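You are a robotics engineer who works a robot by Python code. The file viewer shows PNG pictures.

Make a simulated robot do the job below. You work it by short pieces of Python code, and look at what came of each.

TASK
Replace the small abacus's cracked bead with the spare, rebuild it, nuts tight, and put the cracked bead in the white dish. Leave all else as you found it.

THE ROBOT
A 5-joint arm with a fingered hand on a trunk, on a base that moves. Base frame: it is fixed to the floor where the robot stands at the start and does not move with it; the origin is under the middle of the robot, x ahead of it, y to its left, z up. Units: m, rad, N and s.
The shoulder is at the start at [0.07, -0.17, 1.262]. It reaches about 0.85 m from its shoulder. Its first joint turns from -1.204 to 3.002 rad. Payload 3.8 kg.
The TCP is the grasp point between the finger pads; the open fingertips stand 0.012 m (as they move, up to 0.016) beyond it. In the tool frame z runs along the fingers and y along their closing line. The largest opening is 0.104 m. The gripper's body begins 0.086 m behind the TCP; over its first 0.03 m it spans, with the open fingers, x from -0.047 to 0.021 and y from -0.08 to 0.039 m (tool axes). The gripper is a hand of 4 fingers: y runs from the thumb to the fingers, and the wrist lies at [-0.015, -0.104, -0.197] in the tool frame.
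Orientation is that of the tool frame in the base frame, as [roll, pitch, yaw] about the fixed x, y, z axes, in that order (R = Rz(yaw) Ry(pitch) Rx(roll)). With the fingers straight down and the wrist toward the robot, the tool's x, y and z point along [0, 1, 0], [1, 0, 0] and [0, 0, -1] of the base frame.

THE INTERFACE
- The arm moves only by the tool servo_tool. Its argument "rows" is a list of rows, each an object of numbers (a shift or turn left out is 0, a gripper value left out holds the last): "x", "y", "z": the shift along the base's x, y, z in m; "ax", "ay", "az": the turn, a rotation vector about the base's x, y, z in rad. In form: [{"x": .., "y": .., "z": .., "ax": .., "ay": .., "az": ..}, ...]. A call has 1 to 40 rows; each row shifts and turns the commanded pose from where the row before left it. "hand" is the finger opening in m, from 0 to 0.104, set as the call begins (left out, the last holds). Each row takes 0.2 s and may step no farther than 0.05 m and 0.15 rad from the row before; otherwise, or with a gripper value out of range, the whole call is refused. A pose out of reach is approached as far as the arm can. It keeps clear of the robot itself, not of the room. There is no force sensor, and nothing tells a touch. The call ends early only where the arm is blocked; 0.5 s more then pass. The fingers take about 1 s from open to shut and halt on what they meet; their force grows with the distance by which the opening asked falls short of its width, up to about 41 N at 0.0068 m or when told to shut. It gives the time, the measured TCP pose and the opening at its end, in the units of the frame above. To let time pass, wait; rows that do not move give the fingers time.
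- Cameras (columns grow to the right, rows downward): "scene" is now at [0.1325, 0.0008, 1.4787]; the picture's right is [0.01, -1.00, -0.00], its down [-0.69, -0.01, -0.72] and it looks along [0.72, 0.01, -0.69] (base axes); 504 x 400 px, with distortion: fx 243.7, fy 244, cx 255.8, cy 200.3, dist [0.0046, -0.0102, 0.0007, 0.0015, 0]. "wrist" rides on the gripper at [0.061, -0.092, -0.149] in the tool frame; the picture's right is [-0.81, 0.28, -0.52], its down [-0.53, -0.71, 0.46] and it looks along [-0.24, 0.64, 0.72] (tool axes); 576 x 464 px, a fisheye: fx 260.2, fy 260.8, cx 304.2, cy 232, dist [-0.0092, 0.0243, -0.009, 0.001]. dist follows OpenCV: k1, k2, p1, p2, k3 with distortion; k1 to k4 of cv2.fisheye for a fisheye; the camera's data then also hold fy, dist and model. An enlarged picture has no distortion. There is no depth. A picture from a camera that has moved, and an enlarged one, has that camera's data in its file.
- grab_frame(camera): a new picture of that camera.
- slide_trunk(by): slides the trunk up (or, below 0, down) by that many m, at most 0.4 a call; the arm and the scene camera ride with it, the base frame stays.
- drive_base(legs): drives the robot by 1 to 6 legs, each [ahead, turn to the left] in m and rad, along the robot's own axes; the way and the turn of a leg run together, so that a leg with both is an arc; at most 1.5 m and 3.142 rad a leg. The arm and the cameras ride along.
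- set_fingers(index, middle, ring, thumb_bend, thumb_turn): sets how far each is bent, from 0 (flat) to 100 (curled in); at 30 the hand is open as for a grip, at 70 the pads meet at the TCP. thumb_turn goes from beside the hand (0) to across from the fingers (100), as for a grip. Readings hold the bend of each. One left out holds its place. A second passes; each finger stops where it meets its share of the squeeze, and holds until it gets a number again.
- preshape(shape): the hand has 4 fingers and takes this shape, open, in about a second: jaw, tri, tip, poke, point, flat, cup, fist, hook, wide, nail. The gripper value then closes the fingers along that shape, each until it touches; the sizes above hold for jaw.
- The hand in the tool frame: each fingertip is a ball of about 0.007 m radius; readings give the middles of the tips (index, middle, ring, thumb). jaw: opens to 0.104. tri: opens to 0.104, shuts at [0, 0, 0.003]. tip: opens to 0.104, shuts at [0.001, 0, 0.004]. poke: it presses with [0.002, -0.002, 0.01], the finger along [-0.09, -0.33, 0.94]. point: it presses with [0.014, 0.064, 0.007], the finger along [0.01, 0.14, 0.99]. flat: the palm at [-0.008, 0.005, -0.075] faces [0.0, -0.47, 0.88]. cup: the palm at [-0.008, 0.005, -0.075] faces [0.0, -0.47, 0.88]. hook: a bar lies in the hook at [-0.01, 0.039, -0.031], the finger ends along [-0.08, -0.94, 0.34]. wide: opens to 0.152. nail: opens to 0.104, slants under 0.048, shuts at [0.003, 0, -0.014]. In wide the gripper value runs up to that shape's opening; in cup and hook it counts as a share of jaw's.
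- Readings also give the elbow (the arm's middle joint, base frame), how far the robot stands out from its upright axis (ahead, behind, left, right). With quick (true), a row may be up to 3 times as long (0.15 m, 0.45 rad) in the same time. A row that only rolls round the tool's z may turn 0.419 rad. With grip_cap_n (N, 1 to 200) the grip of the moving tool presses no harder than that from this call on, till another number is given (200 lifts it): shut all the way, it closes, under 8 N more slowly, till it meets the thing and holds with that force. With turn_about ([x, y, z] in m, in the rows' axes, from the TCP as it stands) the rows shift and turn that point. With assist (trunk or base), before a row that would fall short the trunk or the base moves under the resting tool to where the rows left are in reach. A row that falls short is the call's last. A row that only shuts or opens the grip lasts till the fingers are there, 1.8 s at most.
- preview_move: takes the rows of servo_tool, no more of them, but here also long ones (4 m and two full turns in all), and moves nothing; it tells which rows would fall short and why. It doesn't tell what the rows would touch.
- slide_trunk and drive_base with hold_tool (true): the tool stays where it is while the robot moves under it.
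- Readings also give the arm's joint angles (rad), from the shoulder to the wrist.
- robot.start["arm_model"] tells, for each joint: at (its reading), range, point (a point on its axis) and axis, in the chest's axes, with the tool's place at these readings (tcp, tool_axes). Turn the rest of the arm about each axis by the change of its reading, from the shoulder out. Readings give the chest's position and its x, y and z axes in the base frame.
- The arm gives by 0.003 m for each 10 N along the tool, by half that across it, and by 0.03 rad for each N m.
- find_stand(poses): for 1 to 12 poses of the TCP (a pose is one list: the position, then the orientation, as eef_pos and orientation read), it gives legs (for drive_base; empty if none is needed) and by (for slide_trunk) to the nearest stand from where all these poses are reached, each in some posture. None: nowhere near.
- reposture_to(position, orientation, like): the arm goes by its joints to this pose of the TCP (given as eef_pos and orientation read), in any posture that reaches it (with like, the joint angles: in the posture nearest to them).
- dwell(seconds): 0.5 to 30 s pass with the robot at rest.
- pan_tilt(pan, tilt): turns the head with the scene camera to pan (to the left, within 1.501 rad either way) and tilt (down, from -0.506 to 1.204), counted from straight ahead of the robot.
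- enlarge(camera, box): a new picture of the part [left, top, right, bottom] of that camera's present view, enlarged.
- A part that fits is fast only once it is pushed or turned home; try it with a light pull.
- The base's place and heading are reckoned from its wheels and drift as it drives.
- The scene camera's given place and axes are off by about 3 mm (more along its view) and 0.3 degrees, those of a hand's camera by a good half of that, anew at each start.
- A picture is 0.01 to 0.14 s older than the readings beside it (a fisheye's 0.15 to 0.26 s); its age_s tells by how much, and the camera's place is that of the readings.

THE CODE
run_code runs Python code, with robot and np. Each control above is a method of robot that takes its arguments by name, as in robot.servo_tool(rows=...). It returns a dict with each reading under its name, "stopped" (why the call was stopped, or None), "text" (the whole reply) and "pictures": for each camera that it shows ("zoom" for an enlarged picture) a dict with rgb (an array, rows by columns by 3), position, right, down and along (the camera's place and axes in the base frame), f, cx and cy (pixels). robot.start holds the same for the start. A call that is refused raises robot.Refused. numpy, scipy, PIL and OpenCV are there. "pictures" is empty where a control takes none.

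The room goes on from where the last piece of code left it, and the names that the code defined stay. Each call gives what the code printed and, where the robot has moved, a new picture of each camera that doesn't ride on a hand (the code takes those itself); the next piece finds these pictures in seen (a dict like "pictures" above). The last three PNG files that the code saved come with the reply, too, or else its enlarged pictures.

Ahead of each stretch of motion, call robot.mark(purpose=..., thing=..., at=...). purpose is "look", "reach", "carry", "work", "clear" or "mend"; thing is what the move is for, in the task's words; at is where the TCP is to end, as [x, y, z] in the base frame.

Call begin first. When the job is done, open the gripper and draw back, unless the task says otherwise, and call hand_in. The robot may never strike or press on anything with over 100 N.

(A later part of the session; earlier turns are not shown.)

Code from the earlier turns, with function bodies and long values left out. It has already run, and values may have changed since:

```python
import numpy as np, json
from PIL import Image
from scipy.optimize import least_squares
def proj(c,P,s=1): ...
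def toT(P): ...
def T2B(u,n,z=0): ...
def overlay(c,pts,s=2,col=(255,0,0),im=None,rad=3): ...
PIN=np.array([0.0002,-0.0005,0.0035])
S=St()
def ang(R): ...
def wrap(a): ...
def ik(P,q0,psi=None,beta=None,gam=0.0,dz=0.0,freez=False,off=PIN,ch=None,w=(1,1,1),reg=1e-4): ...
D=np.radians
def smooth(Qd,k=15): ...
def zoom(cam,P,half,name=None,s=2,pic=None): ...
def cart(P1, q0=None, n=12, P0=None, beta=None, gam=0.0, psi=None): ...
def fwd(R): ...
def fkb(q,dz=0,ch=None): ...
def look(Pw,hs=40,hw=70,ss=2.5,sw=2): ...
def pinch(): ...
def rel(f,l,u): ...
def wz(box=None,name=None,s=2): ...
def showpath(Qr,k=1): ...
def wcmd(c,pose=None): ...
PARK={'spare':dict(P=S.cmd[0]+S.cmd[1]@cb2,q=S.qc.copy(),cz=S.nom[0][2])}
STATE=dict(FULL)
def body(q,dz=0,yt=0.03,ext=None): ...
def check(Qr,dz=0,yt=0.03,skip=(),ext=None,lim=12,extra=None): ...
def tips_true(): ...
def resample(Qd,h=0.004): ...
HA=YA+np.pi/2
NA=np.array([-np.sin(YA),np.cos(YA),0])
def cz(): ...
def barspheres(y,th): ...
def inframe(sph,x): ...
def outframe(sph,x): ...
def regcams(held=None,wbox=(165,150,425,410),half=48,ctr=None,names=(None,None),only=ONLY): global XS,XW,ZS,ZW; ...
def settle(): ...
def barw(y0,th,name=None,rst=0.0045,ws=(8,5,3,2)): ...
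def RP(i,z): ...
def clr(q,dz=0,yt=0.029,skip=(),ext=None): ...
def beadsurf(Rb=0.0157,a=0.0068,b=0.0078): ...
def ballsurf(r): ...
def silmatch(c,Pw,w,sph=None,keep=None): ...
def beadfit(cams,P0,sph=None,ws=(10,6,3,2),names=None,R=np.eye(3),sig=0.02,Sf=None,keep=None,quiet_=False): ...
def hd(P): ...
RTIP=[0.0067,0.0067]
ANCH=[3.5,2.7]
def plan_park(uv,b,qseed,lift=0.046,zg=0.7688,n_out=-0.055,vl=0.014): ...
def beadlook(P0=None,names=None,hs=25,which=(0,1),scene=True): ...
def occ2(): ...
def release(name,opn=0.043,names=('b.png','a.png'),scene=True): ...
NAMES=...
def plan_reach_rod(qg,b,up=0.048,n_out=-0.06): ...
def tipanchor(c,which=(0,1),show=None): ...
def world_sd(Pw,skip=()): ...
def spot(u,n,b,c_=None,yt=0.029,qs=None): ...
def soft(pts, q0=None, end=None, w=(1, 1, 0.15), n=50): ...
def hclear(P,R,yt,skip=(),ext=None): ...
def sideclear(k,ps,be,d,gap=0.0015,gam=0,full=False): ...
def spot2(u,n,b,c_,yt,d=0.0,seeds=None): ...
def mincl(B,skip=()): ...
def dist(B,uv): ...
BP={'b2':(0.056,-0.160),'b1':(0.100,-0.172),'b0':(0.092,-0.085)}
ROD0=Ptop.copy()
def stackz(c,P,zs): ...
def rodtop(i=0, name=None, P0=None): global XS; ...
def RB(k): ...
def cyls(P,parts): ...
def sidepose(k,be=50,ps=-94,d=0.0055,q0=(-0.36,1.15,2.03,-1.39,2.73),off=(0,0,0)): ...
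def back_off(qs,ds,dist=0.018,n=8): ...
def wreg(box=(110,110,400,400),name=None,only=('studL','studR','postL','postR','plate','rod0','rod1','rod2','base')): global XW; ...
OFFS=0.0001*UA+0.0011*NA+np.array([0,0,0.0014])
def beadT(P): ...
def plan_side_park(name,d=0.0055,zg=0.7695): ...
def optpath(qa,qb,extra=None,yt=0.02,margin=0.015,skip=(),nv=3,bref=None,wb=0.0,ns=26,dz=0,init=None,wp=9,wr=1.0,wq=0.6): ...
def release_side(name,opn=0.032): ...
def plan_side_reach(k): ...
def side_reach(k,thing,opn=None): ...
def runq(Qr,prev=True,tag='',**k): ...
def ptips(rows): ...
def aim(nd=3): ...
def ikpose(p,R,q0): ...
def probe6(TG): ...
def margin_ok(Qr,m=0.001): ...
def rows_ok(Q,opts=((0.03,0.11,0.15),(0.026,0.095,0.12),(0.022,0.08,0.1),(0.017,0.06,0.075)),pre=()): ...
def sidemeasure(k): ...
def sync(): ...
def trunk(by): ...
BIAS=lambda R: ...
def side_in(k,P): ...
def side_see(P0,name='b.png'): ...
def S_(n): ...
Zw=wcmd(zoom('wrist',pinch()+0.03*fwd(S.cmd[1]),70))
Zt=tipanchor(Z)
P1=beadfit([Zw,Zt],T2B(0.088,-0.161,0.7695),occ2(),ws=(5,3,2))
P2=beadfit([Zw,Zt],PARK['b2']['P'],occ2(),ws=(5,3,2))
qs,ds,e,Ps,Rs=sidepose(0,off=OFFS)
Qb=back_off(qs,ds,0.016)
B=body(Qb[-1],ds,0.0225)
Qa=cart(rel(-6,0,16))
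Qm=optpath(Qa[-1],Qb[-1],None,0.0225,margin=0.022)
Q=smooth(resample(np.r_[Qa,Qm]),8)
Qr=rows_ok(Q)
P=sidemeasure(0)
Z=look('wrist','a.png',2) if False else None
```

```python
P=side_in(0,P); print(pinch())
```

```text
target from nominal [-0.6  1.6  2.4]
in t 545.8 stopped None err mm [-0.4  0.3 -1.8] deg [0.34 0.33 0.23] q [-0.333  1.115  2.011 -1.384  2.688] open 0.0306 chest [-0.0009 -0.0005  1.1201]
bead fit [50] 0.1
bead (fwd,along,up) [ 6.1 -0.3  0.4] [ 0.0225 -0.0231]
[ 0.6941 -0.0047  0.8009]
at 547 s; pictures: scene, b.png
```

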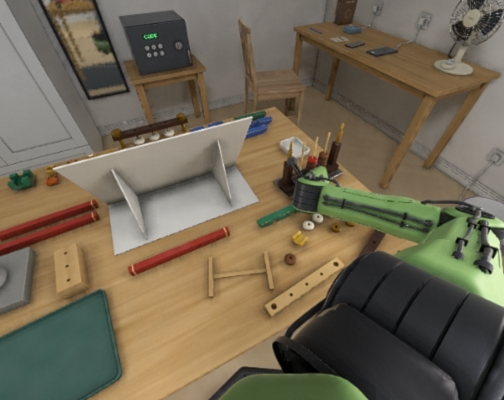

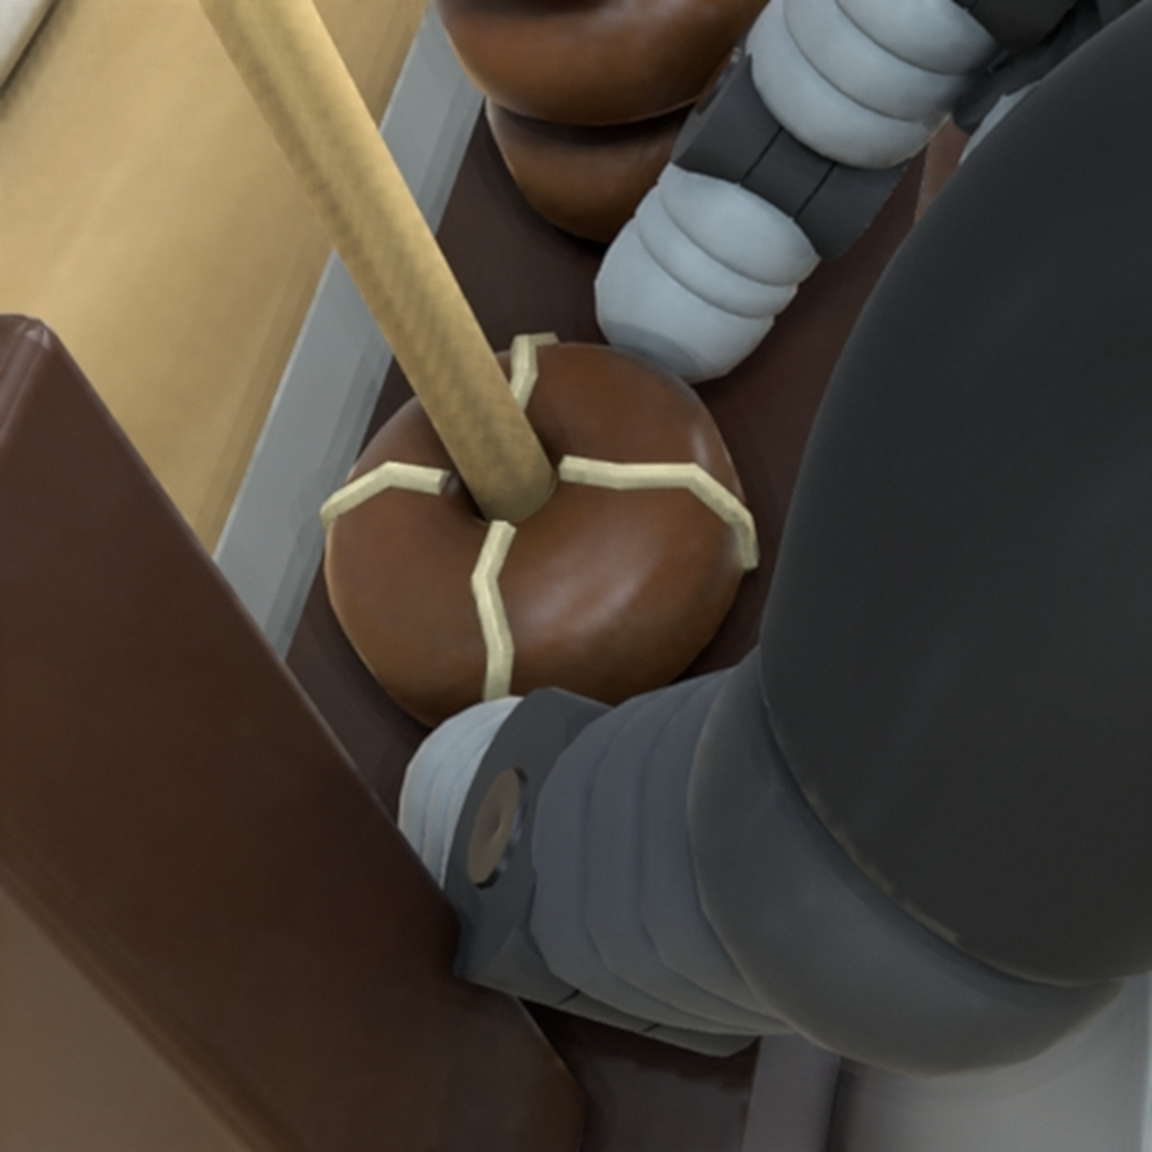

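```python
Q=cart(rel(1.2,-0.2,0),psi=HA+D(-94),n=2)
runq([Q[-1],Q[-1],Q[-1]],hand=0,grip_cap_n=5,tag='close'); settle()
P=side_see(pinch()+0.005*fwd(S.cmd[1])); print(pinch())
```

```text
close t 547.7 stopped None err mm [ 0.3  0.9 -1.8] deg [0.2  0.21 0.25] q [-0.326  1.112  2.009 -1.382  2.681] open 0.0251 chest [-0.0006 -0.0003  1.12  ]
bead fit [33] 0.08
bead (fwd,along,up) [ 5.6  0.1 -0.1] [ 0.019  -0.0195]
[ 0.695  -0.0038  0.8009]
at 548 s; pictures: scene, b.png
```

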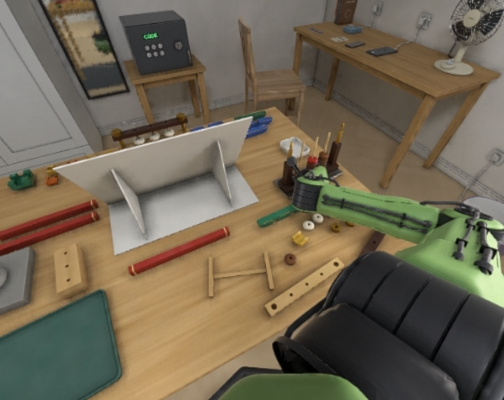

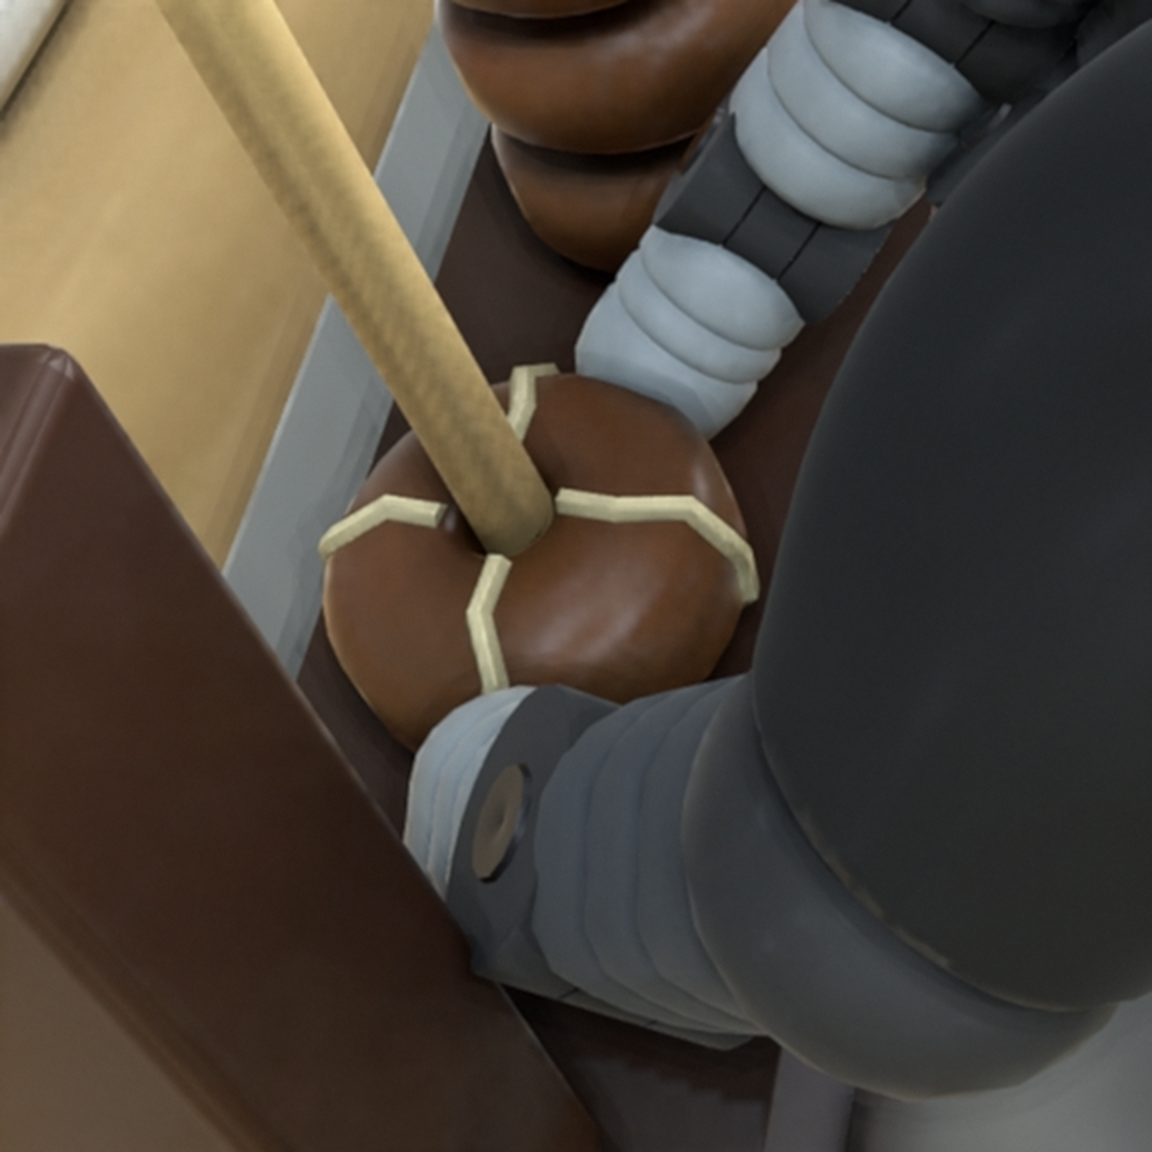

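```python
print(S.tips, PIN); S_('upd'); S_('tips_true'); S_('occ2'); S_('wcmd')
print([k for k in vars(S)])
Zw=wcmd(zoom('wrist',pinch(),55))
T=S.cmd[0]+tips_true()@S.cmd[1].T
im=overlay(Zw,np.r_[T[0]+ballsurf(RTIP[0]),T[1]+ballsurf(RTIP[1])][::7],2,(255,0,255),rad=1); Image.fromarray(im).save('a.png')
```

```text
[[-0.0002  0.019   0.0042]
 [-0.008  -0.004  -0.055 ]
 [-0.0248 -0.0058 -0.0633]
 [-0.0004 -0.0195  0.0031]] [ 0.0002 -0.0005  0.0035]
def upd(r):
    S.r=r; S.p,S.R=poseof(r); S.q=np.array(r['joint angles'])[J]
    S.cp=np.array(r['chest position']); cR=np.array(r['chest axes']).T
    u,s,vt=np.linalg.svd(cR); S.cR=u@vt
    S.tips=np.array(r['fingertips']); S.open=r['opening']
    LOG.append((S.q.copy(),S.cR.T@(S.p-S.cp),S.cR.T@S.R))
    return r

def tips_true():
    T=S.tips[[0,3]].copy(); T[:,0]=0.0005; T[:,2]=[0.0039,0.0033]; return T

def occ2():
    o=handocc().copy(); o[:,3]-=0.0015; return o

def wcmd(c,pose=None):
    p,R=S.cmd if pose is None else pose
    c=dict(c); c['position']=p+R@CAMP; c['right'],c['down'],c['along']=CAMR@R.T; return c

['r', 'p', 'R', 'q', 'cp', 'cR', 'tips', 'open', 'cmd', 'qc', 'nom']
at 548 s; pictures: a.png
```

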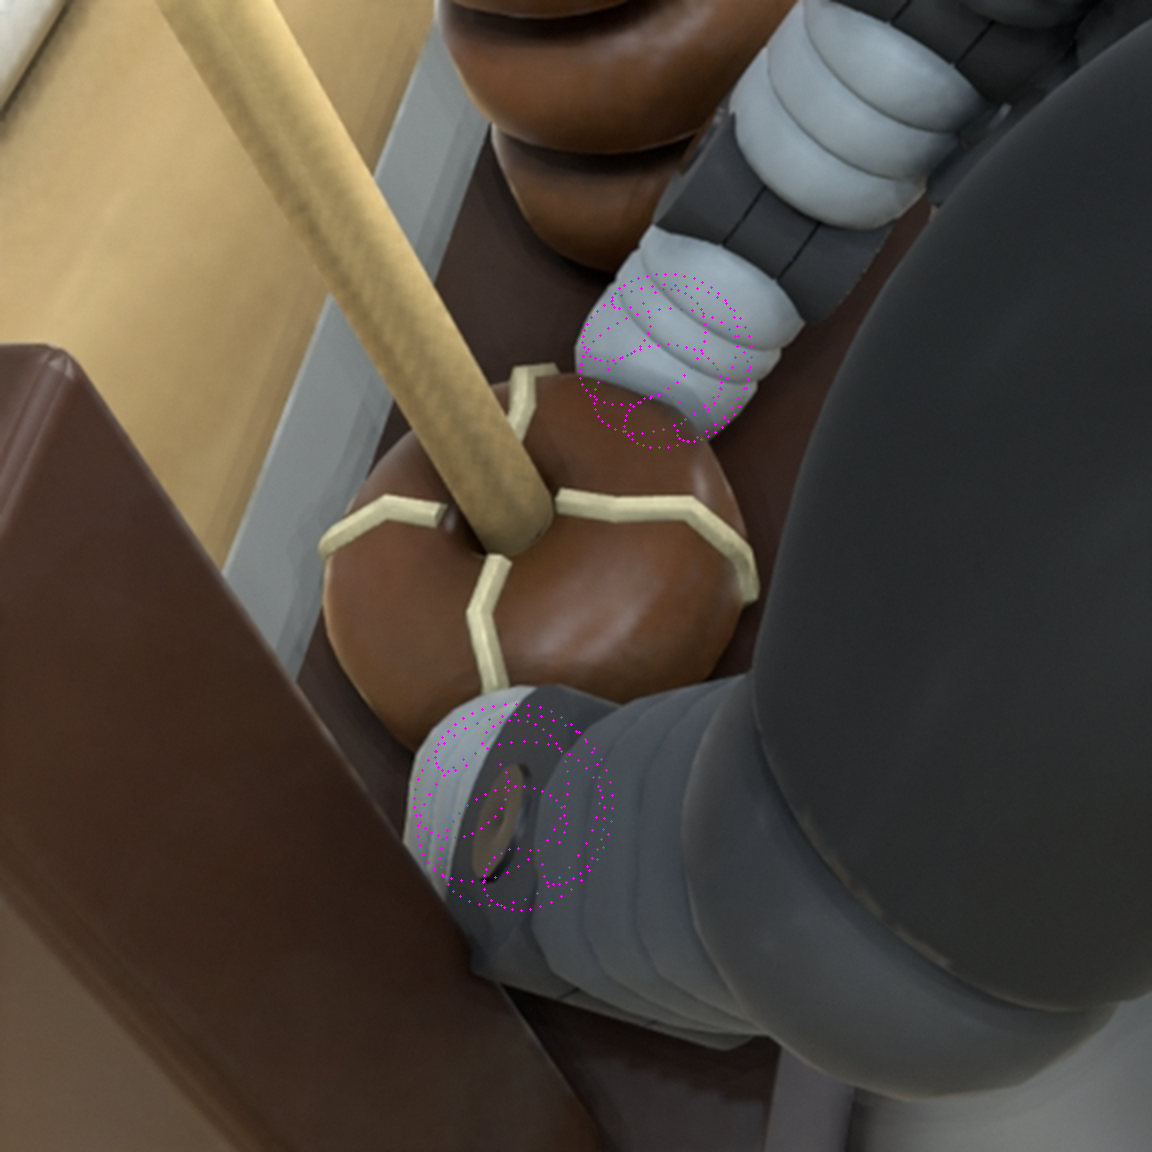

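```python
Z=wcmd(wz([60,20,400,360]))
pts=[RP(i,z)+0.001*NA for i in (0,1) for z in np.linspace(0.80,0.9263,12)]
im=overlay(Z,pts,2,(0,255,0),rad=2); Image.fromarray(im).save('a.png'); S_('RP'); print(ROD0)
```

```text
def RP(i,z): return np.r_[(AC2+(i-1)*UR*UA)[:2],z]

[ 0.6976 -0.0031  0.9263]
at 548 s; pictures: a.png
```

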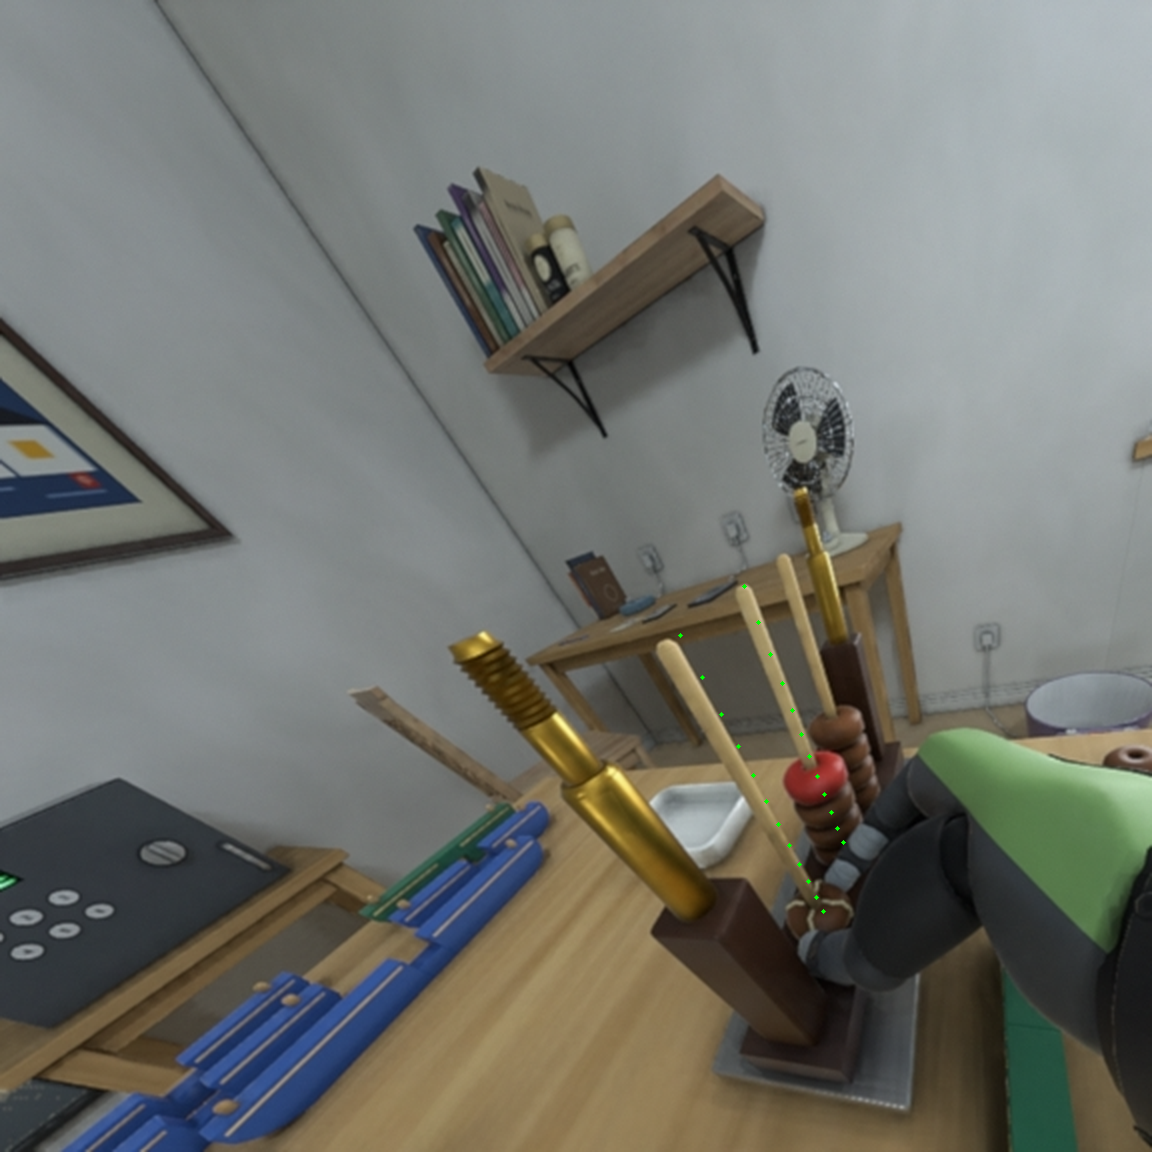

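```python
robot.mark(purpose='carry',thing=NAMES['b0'],at=T2B(*BP['b0'],0.7695).tolist())
trunk(0.912-pinch()[2]); settle()
P=side_see(pinch()+0.0058*fwd(S.cmd[1])); print(pinch(),cz())
```

```text
trunk (aim moved [ 0.   0.3 -0.1]) t 550.1 stopped None err mm [-0.5  1.3 -0.5] deg [0.21 0.07 0.1 ] q [-0.326  1.115  2.009 -1.386  2.683] open 0.0251 chest [ 0.0012 -0.001   1.2297]
bead fit [40] 0.08
bead (fwd,along,up) [ 6.9  1.1 -1.5] [ 0.019  -0.0195]
[ 0.695  -0.0036  0.9119] 1.2293330943769964
at 551 s; pictures: scene, b.png
```

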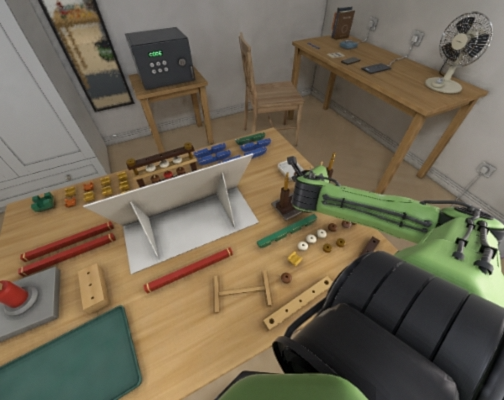

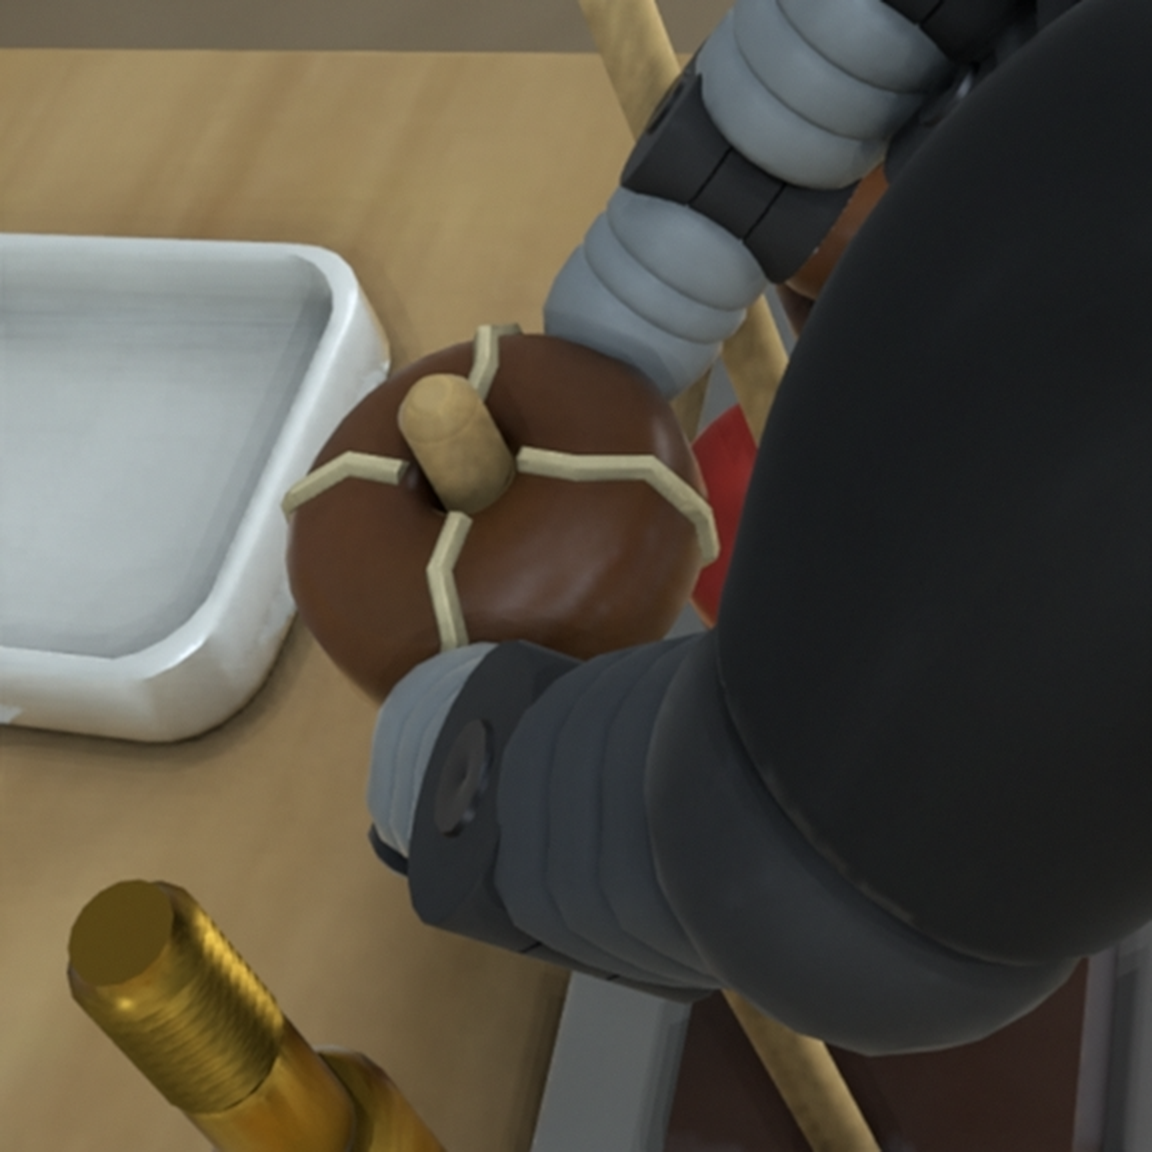

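```python
trunk(0.030); STATE['n0']=0
Qr=plan_side_park('b0',zg=0.7705); print(len(Qr),margin_ok(Qr),S.tips[[0,3],1])
```

```text
trunk (aim moved [0. 0. 0.]) t 551.7 stopped None err mm [ 0.9 -0.2 -0.5] deg [0.2  0.21 0.08] q [-0.326  1.114  2.007 -1.384  2.681] open 0.0251 chest [0.0004 0.0003 1.26  ]
[(-54, array([-0.39,  0.97,  0.8 ,  0.45,  2.21]), (9.2, 'p_b1'))]
[-0.04  -0.008  0.949] [-97.  49.  -1.] [-0.31  1.12  2.03 -1.46  2.69]
[-0.004 -0.046  0.91 ] [-101.   46.   -2.] [-0.46  1.16  1.98 -1.44  2.81]
[ 0.025 -0.055  0.851] [-92.  42.   1.] [-0.61  1.21  1.78 -1.05  2.86]
[ 0.048 -0.056  0.82 ] [-81.  40.   5.] [-0.68  1.24  1.58 -0.64  2.82]
[ 0.073 -0.059  0.806] [-70.  42.   7.] [-0.65  1.21  1.34 -0.24  2.69]
[ 0.093 -0.069  0.799] [-59.  46.   6.] [-0.54  1.12  1.06  0.17  2.48]
[ 0.095 -0.089  0.783] [-50.  50.  -0.] [-0.4   1.    0.79  0.51  2.23]
[ 0.095 -0.089  0.77 ] [-53.  49.  -0.] [-0.39  0.98  0.8   0.45  2.21]
clearance {'rod0': (9.8, 0), 'pin-1': (10.1, 0), 'table': (1.7, 257), 'p_b1': (11.6, 257)} of 258
True
20 True [ 0.019  -0.0195]
at 552 s; pictures: scene
```

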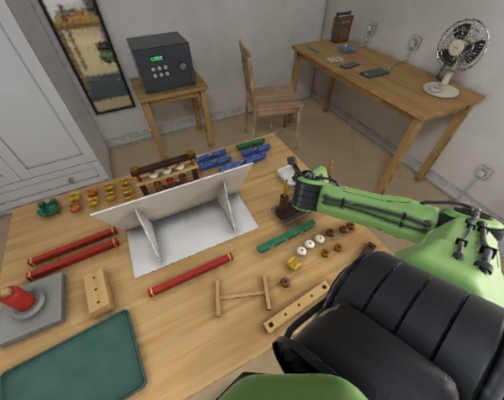

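```python
runq(Qr,tag='to table')
release_side('b0',0.039); print(toT(pinch()))
```

```text
to table t 556.2 stopped None err mm [ 0.3  0.5 -1.5] deg [0.17 0.21 0.1 ] q [-0.394  0.976  0.798  0.456  2.213] open 0.0248 chest [0.0001 0.0003 1.2599]
grip t 557.4 stopped None err mm [ 0.4  0.4 -1.4] deg [0.19 0.29 0.13] q [-0.394  0.977  0.799  0.456  2.215] open 0.0383 chest [0.0001 0.0004 1.2599]
[[0.0009, 0.0272, 0.0037], [0.0004, -0.0268, 0.0037]] [54.0, 94.0, 96.0, 55.0, 100.0]
anchor mrad [4.66 3.15] spacing -2.43 43 0.37
bead fit [61, 33] 0.12
bead from pinch (right,along,up) [-5.9 -0.2 -0.9]
[ 0.0916 -0.0848  0.7696]
[ 0.0953 -0.0894  0.7705]
at 558 s; pictures: scene, b.png, a.png
```

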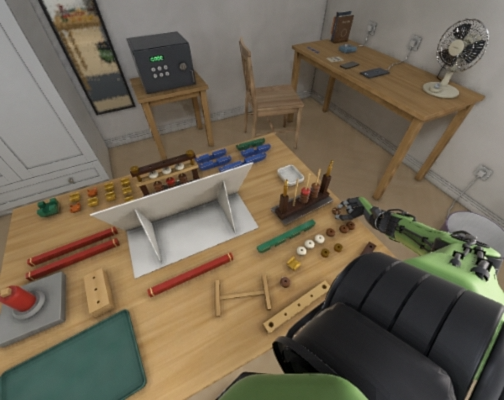

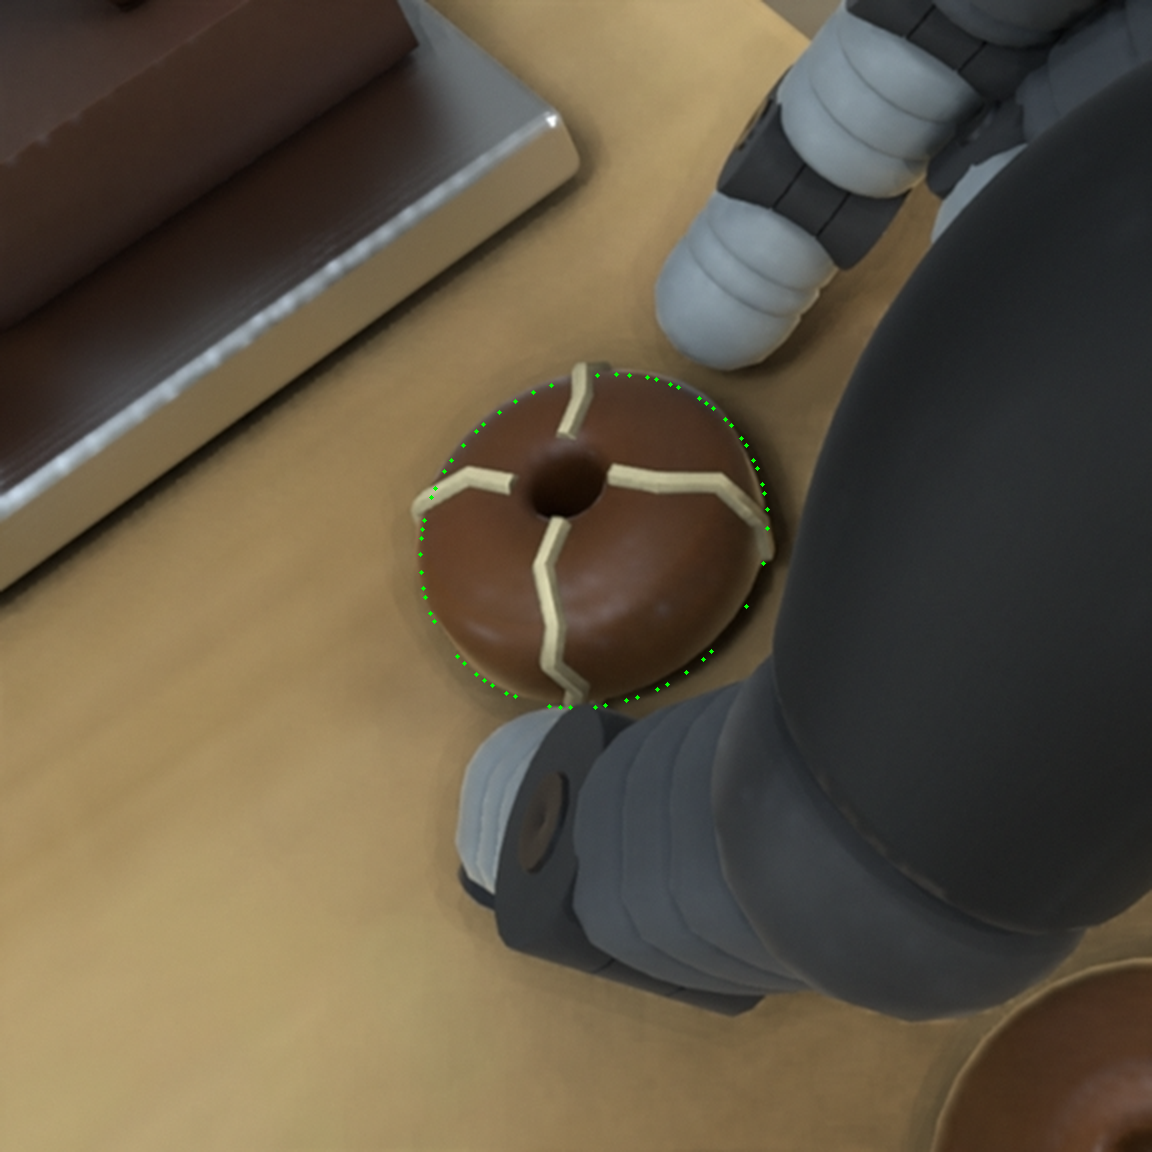

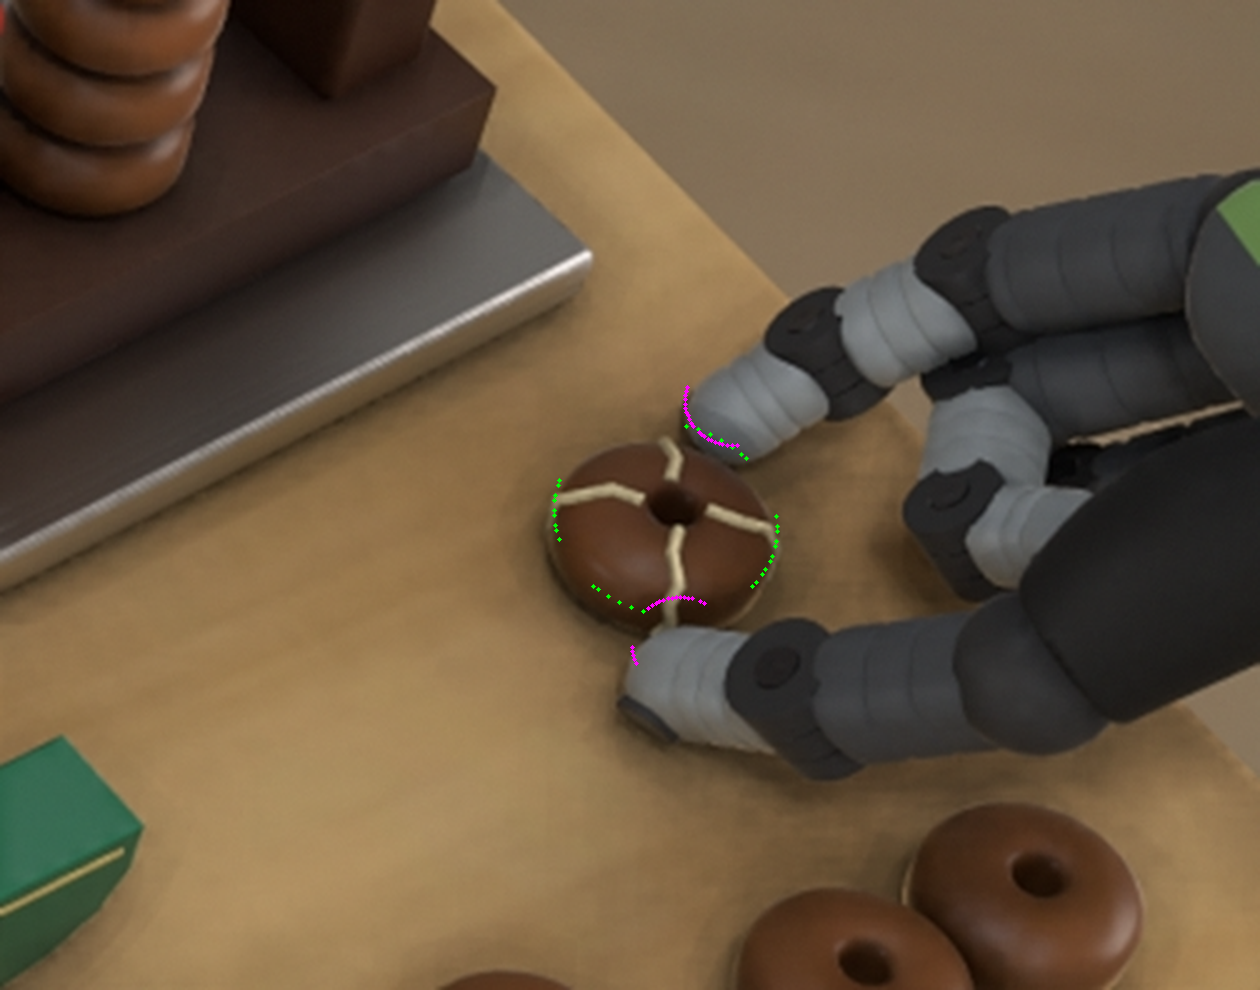

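```python
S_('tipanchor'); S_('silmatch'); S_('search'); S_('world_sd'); print(ANCH, cz())
for nm in ('spare','b1','b2','b3','b0'):
    u,n,_=toT(PARK[nm]['P']); Pk=PARK.pop(nm)
    for b in (9,11,13):
        print(nm,round(u,3),round(n,3),b,[(p,q.round(2).tolist(),mincl(B)) for p,q,B in spot2(u,n,D(b),cz(),0.027)])
    PARK[nm]=Pk
for b in (9,11,13):
    q,_,e=ik(np.r_[ROD0[:2],0.945],np.array([-0.87,1.9,1.22,0.68,1.74]),beta=D(b)); a=ang(fkb(q)[1]); print(b,q.round(2),round(e,5),np.degrees(wrap(a[0]-HA)).round(1))
    for dz in (-0.085,-0.09,-0.097,-0.1,-0.11): print('   ',round(0.945+dz,3),clr(q,dz,0.027))
```

```text
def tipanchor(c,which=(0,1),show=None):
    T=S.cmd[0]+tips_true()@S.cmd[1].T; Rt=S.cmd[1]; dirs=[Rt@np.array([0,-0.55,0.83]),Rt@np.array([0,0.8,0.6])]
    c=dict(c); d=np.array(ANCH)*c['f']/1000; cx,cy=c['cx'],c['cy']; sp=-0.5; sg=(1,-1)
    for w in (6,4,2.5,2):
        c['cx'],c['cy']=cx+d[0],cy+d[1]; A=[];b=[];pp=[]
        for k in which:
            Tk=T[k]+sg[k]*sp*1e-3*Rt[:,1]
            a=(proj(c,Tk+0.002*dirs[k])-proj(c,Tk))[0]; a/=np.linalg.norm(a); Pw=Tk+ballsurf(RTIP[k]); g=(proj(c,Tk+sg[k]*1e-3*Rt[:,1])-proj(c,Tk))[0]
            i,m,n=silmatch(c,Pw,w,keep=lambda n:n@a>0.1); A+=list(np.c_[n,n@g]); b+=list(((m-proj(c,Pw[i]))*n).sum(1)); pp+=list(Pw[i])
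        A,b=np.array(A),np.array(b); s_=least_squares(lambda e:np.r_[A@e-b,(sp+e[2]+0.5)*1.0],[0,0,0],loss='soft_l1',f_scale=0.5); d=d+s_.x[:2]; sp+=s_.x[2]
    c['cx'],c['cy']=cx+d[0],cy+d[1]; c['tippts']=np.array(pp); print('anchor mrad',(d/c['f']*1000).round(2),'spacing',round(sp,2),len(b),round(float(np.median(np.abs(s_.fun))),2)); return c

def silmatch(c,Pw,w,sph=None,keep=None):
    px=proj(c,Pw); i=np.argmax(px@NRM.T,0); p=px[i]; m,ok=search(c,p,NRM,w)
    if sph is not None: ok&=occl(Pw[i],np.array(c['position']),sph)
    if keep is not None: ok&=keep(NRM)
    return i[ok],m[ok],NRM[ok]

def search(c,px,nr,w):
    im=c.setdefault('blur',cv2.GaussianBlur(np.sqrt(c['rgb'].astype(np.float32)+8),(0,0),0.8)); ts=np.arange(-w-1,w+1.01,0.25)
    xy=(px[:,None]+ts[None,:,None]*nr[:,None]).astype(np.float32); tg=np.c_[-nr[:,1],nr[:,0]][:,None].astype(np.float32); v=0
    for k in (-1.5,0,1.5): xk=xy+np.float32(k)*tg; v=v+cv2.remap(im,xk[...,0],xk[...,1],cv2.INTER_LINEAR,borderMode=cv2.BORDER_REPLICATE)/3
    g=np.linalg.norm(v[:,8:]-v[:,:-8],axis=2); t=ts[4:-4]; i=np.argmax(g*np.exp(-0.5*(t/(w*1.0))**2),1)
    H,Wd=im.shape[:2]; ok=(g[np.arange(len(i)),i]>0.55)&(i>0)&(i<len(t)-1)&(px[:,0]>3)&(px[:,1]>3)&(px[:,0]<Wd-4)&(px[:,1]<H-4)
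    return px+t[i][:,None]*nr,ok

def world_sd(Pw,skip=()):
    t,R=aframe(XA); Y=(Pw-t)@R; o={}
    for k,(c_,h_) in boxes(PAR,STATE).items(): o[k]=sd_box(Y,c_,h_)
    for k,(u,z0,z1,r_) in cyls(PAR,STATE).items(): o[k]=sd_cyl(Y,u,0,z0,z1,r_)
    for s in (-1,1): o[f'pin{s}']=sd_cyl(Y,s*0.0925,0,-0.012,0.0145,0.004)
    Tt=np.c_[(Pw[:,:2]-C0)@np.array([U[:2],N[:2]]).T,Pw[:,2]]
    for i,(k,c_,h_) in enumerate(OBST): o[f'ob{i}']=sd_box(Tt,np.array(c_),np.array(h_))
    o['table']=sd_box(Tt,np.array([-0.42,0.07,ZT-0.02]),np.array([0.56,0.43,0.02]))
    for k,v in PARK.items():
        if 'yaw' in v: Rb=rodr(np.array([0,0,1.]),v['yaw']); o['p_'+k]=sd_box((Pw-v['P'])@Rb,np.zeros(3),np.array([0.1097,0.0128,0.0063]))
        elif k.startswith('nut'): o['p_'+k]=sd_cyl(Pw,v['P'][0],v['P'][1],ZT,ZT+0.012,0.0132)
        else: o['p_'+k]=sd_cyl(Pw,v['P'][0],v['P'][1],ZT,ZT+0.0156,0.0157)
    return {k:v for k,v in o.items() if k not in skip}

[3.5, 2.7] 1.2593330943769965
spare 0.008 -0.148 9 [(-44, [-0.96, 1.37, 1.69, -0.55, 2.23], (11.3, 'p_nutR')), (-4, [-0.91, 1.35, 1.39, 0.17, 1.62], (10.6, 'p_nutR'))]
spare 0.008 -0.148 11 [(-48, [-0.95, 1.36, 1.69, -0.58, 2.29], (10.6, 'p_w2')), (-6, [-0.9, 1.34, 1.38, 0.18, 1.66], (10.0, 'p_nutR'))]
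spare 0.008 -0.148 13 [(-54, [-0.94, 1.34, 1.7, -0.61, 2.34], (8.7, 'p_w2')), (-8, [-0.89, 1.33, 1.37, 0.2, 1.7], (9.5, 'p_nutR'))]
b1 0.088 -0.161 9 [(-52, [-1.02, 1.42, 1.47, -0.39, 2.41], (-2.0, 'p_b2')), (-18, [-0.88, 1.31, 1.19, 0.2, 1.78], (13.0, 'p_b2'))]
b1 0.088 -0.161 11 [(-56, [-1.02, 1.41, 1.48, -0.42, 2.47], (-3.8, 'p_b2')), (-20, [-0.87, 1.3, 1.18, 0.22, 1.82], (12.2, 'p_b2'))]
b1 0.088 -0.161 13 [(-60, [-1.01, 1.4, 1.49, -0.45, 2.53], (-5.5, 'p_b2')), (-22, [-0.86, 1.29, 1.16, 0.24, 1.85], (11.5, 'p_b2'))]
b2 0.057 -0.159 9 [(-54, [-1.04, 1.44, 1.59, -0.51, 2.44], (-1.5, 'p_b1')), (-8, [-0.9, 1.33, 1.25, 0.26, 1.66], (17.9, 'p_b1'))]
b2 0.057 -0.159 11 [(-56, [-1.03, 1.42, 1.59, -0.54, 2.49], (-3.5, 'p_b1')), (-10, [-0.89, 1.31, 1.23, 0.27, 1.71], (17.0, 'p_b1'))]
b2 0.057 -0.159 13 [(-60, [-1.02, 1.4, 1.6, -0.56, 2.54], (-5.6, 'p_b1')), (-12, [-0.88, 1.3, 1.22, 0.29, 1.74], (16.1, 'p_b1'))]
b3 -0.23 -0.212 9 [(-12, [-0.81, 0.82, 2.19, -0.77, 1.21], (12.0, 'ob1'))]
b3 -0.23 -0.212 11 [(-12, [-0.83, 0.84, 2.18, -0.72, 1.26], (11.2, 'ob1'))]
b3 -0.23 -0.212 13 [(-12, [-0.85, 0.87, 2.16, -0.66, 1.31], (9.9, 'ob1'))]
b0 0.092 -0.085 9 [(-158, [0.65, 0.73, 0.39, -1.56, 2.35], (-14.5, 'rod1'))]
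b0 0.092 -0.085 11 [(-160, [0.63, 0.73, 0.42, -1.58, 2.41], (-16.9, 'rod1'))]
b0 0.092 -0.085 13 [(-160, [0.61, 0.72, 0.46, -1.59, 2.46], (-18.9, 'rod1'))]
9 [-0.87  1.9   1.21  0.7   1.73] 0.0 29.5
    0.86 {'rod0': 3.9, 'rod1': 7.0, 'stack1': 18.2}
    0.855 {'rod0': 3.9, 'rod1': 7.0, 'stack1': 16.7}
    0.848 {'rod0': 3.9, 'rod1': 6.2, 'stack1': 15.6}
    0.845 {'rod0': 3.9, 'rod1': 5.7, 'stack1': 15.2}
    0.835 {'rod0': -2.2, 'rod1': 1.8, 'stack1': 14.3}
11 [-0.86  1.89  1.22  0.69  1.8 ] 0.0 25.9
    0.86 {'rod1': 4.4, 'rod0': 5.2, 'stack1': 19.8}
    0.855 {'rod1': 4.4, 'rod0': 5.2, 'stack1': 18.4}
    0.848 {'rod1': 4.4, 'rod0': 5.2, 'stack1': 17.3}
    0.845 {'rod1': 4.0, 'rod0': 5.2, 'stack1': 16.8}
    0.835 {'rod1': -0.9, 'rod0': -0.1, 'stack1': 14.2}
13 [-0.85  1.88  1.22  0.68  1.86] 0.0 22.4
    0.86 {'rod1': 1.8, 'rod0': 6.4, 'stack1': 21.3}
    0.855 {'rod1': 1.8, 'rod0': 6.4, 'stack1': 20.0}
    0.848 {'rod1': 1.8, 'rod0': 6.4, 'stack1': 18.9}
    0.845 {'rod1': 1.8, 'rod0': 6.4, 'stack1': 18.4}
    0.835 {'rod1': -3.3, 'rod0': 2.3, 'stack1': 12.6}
at 558 s; pictures: none, as the robot has not moved
```

```python
def tipanchor(c,which=(0,1),show=None):
    T=S.cmd[0]+tips_true()@S.cmd[1].T; Rt=S.cmd[1]; dirs=[Rt@np.array([0,-0.55,0.83]),Rt@np.array([0,0.8,0.6])]
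    c=dict(c); cx,cy=c['cx'],c['cy']; sg=(1,-1); best=None
    for d0 in [(0,0),(3,0),(-3,0),(0,3),(0,-3),(3,3),(-3,-3),(3,-3),(-3,3)]:
        d=(np.array(ANCH)+d0)*c['f']/1000; sp=-0.5
        for w in (6,4,2.5,2):
            c['cx'],c['cy']=cx+d[0],cy+d[1]; A=[];b=[];pp=[]
            for k in which:
                Tk=T[k]+sg[k]*sp*1e-3*Rt[:,1]
                a=(proj(c,Tk+0.002*dirs[k])-proj(c,Tk))[0]; a/=np.linalg.norm(a); Pw=Tk+ballsurf(RTIP[k]); g=(proj(c,Tk+sg[k]*1e-3*Rt[:,1])-proj(c,Tk))[0]
                i,m,n=silmatch(c,Pw,w,keep=lambda n:n@a>0.1); A+=list(np.c_[n,n@g]); b+=list(((m-proj(c,Pw[i]))*n).sum(1)); pp+=list(Pw[i])
            if len(b)<8: break
            A,b=np.array(A),np.array(b); s_=least_squares(lambda e:np.r_[A@e-b,(sp+e[2]+0.5)*1.0],[0,0,0],loss='soft_l1',f_scale=0.5); d=d+s_.x[:2]; sp+=s_.x[2]
        else:
            sc=(np.abs(s_.fun[:-1])<0.6).sum()-3*abs(sp+0.5)
            if best is None or sc>best[0]: best=(sc,d,sp,pp,len(b),float(np.median(np.abs(s_.fun))))
    sc,d,sp,pp,nb,md=best
    c['cx'],c['cy']=cx+d[0],cy+d[1]; c['tippts']=np.array(pp); print('anchor mrad',(d/c['f']*1000).round(2),'spacing',round(sp,2),nb,round(md,2)); return c
Pb=beadlook(PARK['b0']['P']); print(toT(Pb)); PARK['b0']['P']=Pb
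def plan_pick(nm,b,Qa,qseed,zg=0.7692,yt=0.0285,up=0.026,margin=0.02,P=None):
    Pg=np.r_[(PARK[nm]['P'] if P is None else P)[:2],zg]; qg,_,e=ik(Pg,np.array(qseed),beta=b); assert e<1e-3,e
    Qb=cart(Pg+[0,0,up],q0=qg,beta=b+D(5))[::-1]
    Qm=optpath(Qa[-1],Qb[0],None,yt,margin=margin)
    Q=smooth(resample(np.r_[Qa,Qm,Qb]),8); Qr=rows_ok(Q); showpath(Qr,3); check(Q[::2],yt=yt,lim=15); return Qr,Pg,qg
Qr,Pg,qg=plan_pick('spare',D(11),cart(rel(-7,0,20)),[-0.9,1.34,1.38,0.18,1.66],zg=0.770)
```

```text
anchor mrad [4.61 6.65] spacing -0.92 66 0.44
bead fit [64, 52] 0.1
bead from pinch (right,along,up) [-6.7  0.7 -1.9]
[ 0.0918 -0.0836  0.7686]
rows 14
[ 0.099 -0.094  0.786] [-50.  49.  -0.] [-0.43  1.02  0.81  0.5   2.23]
[ 0.083 -0.105  0.808] [-34.  39.  -3.] [-0.59  1.16  0.93  0.55  2.11]
[ 0.052 -0.123  0.804] [-18.  29.  -4.] [-0.73  1.25  1.06  0.55  1.92]
[ 0.023 -0.139  0.8  ] [-2. 20. -2.] [-0.86  1.35  1.19  0.52  1.73]
[ 0.008 -0.148  0.775] [-1. 12.  0.] [-0.91  1.36  1.35  0.26  1.64]
[ 0.008 -0.148  0.77 ] [-4. 11.  0.] [-0.9   1.35  1.38  0.2   1.65]
clearance {'ob0': (14.5, 122), 'table': (1.7, 0), 'p_nutR': (9.8, 132), 'p_spare': (5.3, 132), 'p_b1': (10.2, 0), 'p_b2': (13.7, 0), 'p_b0': (6.3, 0)} of 133
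at 558 s; pictures: scene, 1737_zoom.png, 1739_zoom.png
```

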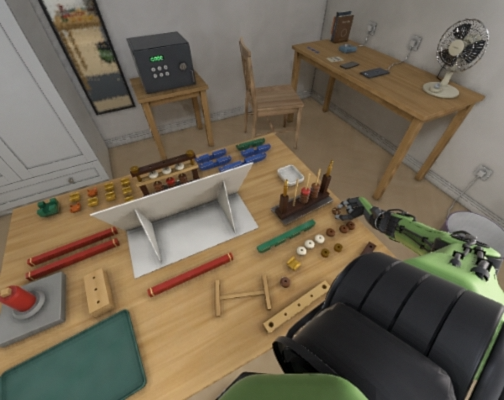

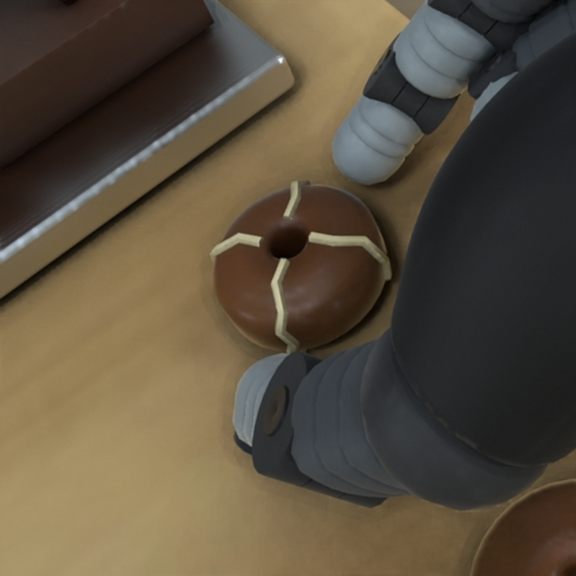

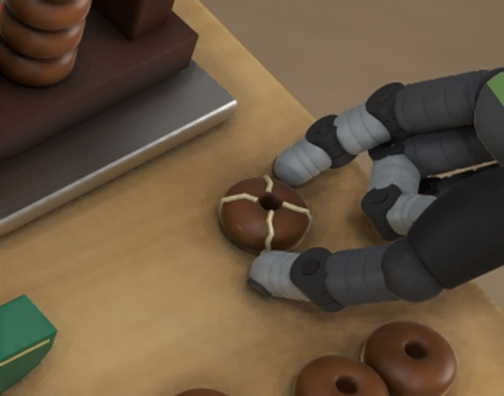

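```python
robot.mark(purpose='reach',thing=NAMES['spare'],at=Pg.tolist())
runq(Qr,hand=0.043,tag='to spare'); settle()
P=beadlook(pinch()-[0,0,0.001],('b.png','a.png')); print(toT(P))
```

```text
to spare t 561.2 stopped None err mm [1.6 0.  0. ] deg [-0.03 -0.06  0.07] q [-0.902  1.34   1.375  0.197  1.648] open 0.0424 chest [0.0002 0.0003 1.2612]
anchor mrad [5.41 5.51] spacing -0.6 66 0.24
bead fit [54, 51] 0.09
bead from pinch (right,along,up) [-0.   3.6 -3.1]
[ 0.0085 -0.1441  0.7669]
at 562 s; pictures: scene, b.png, a.png
```

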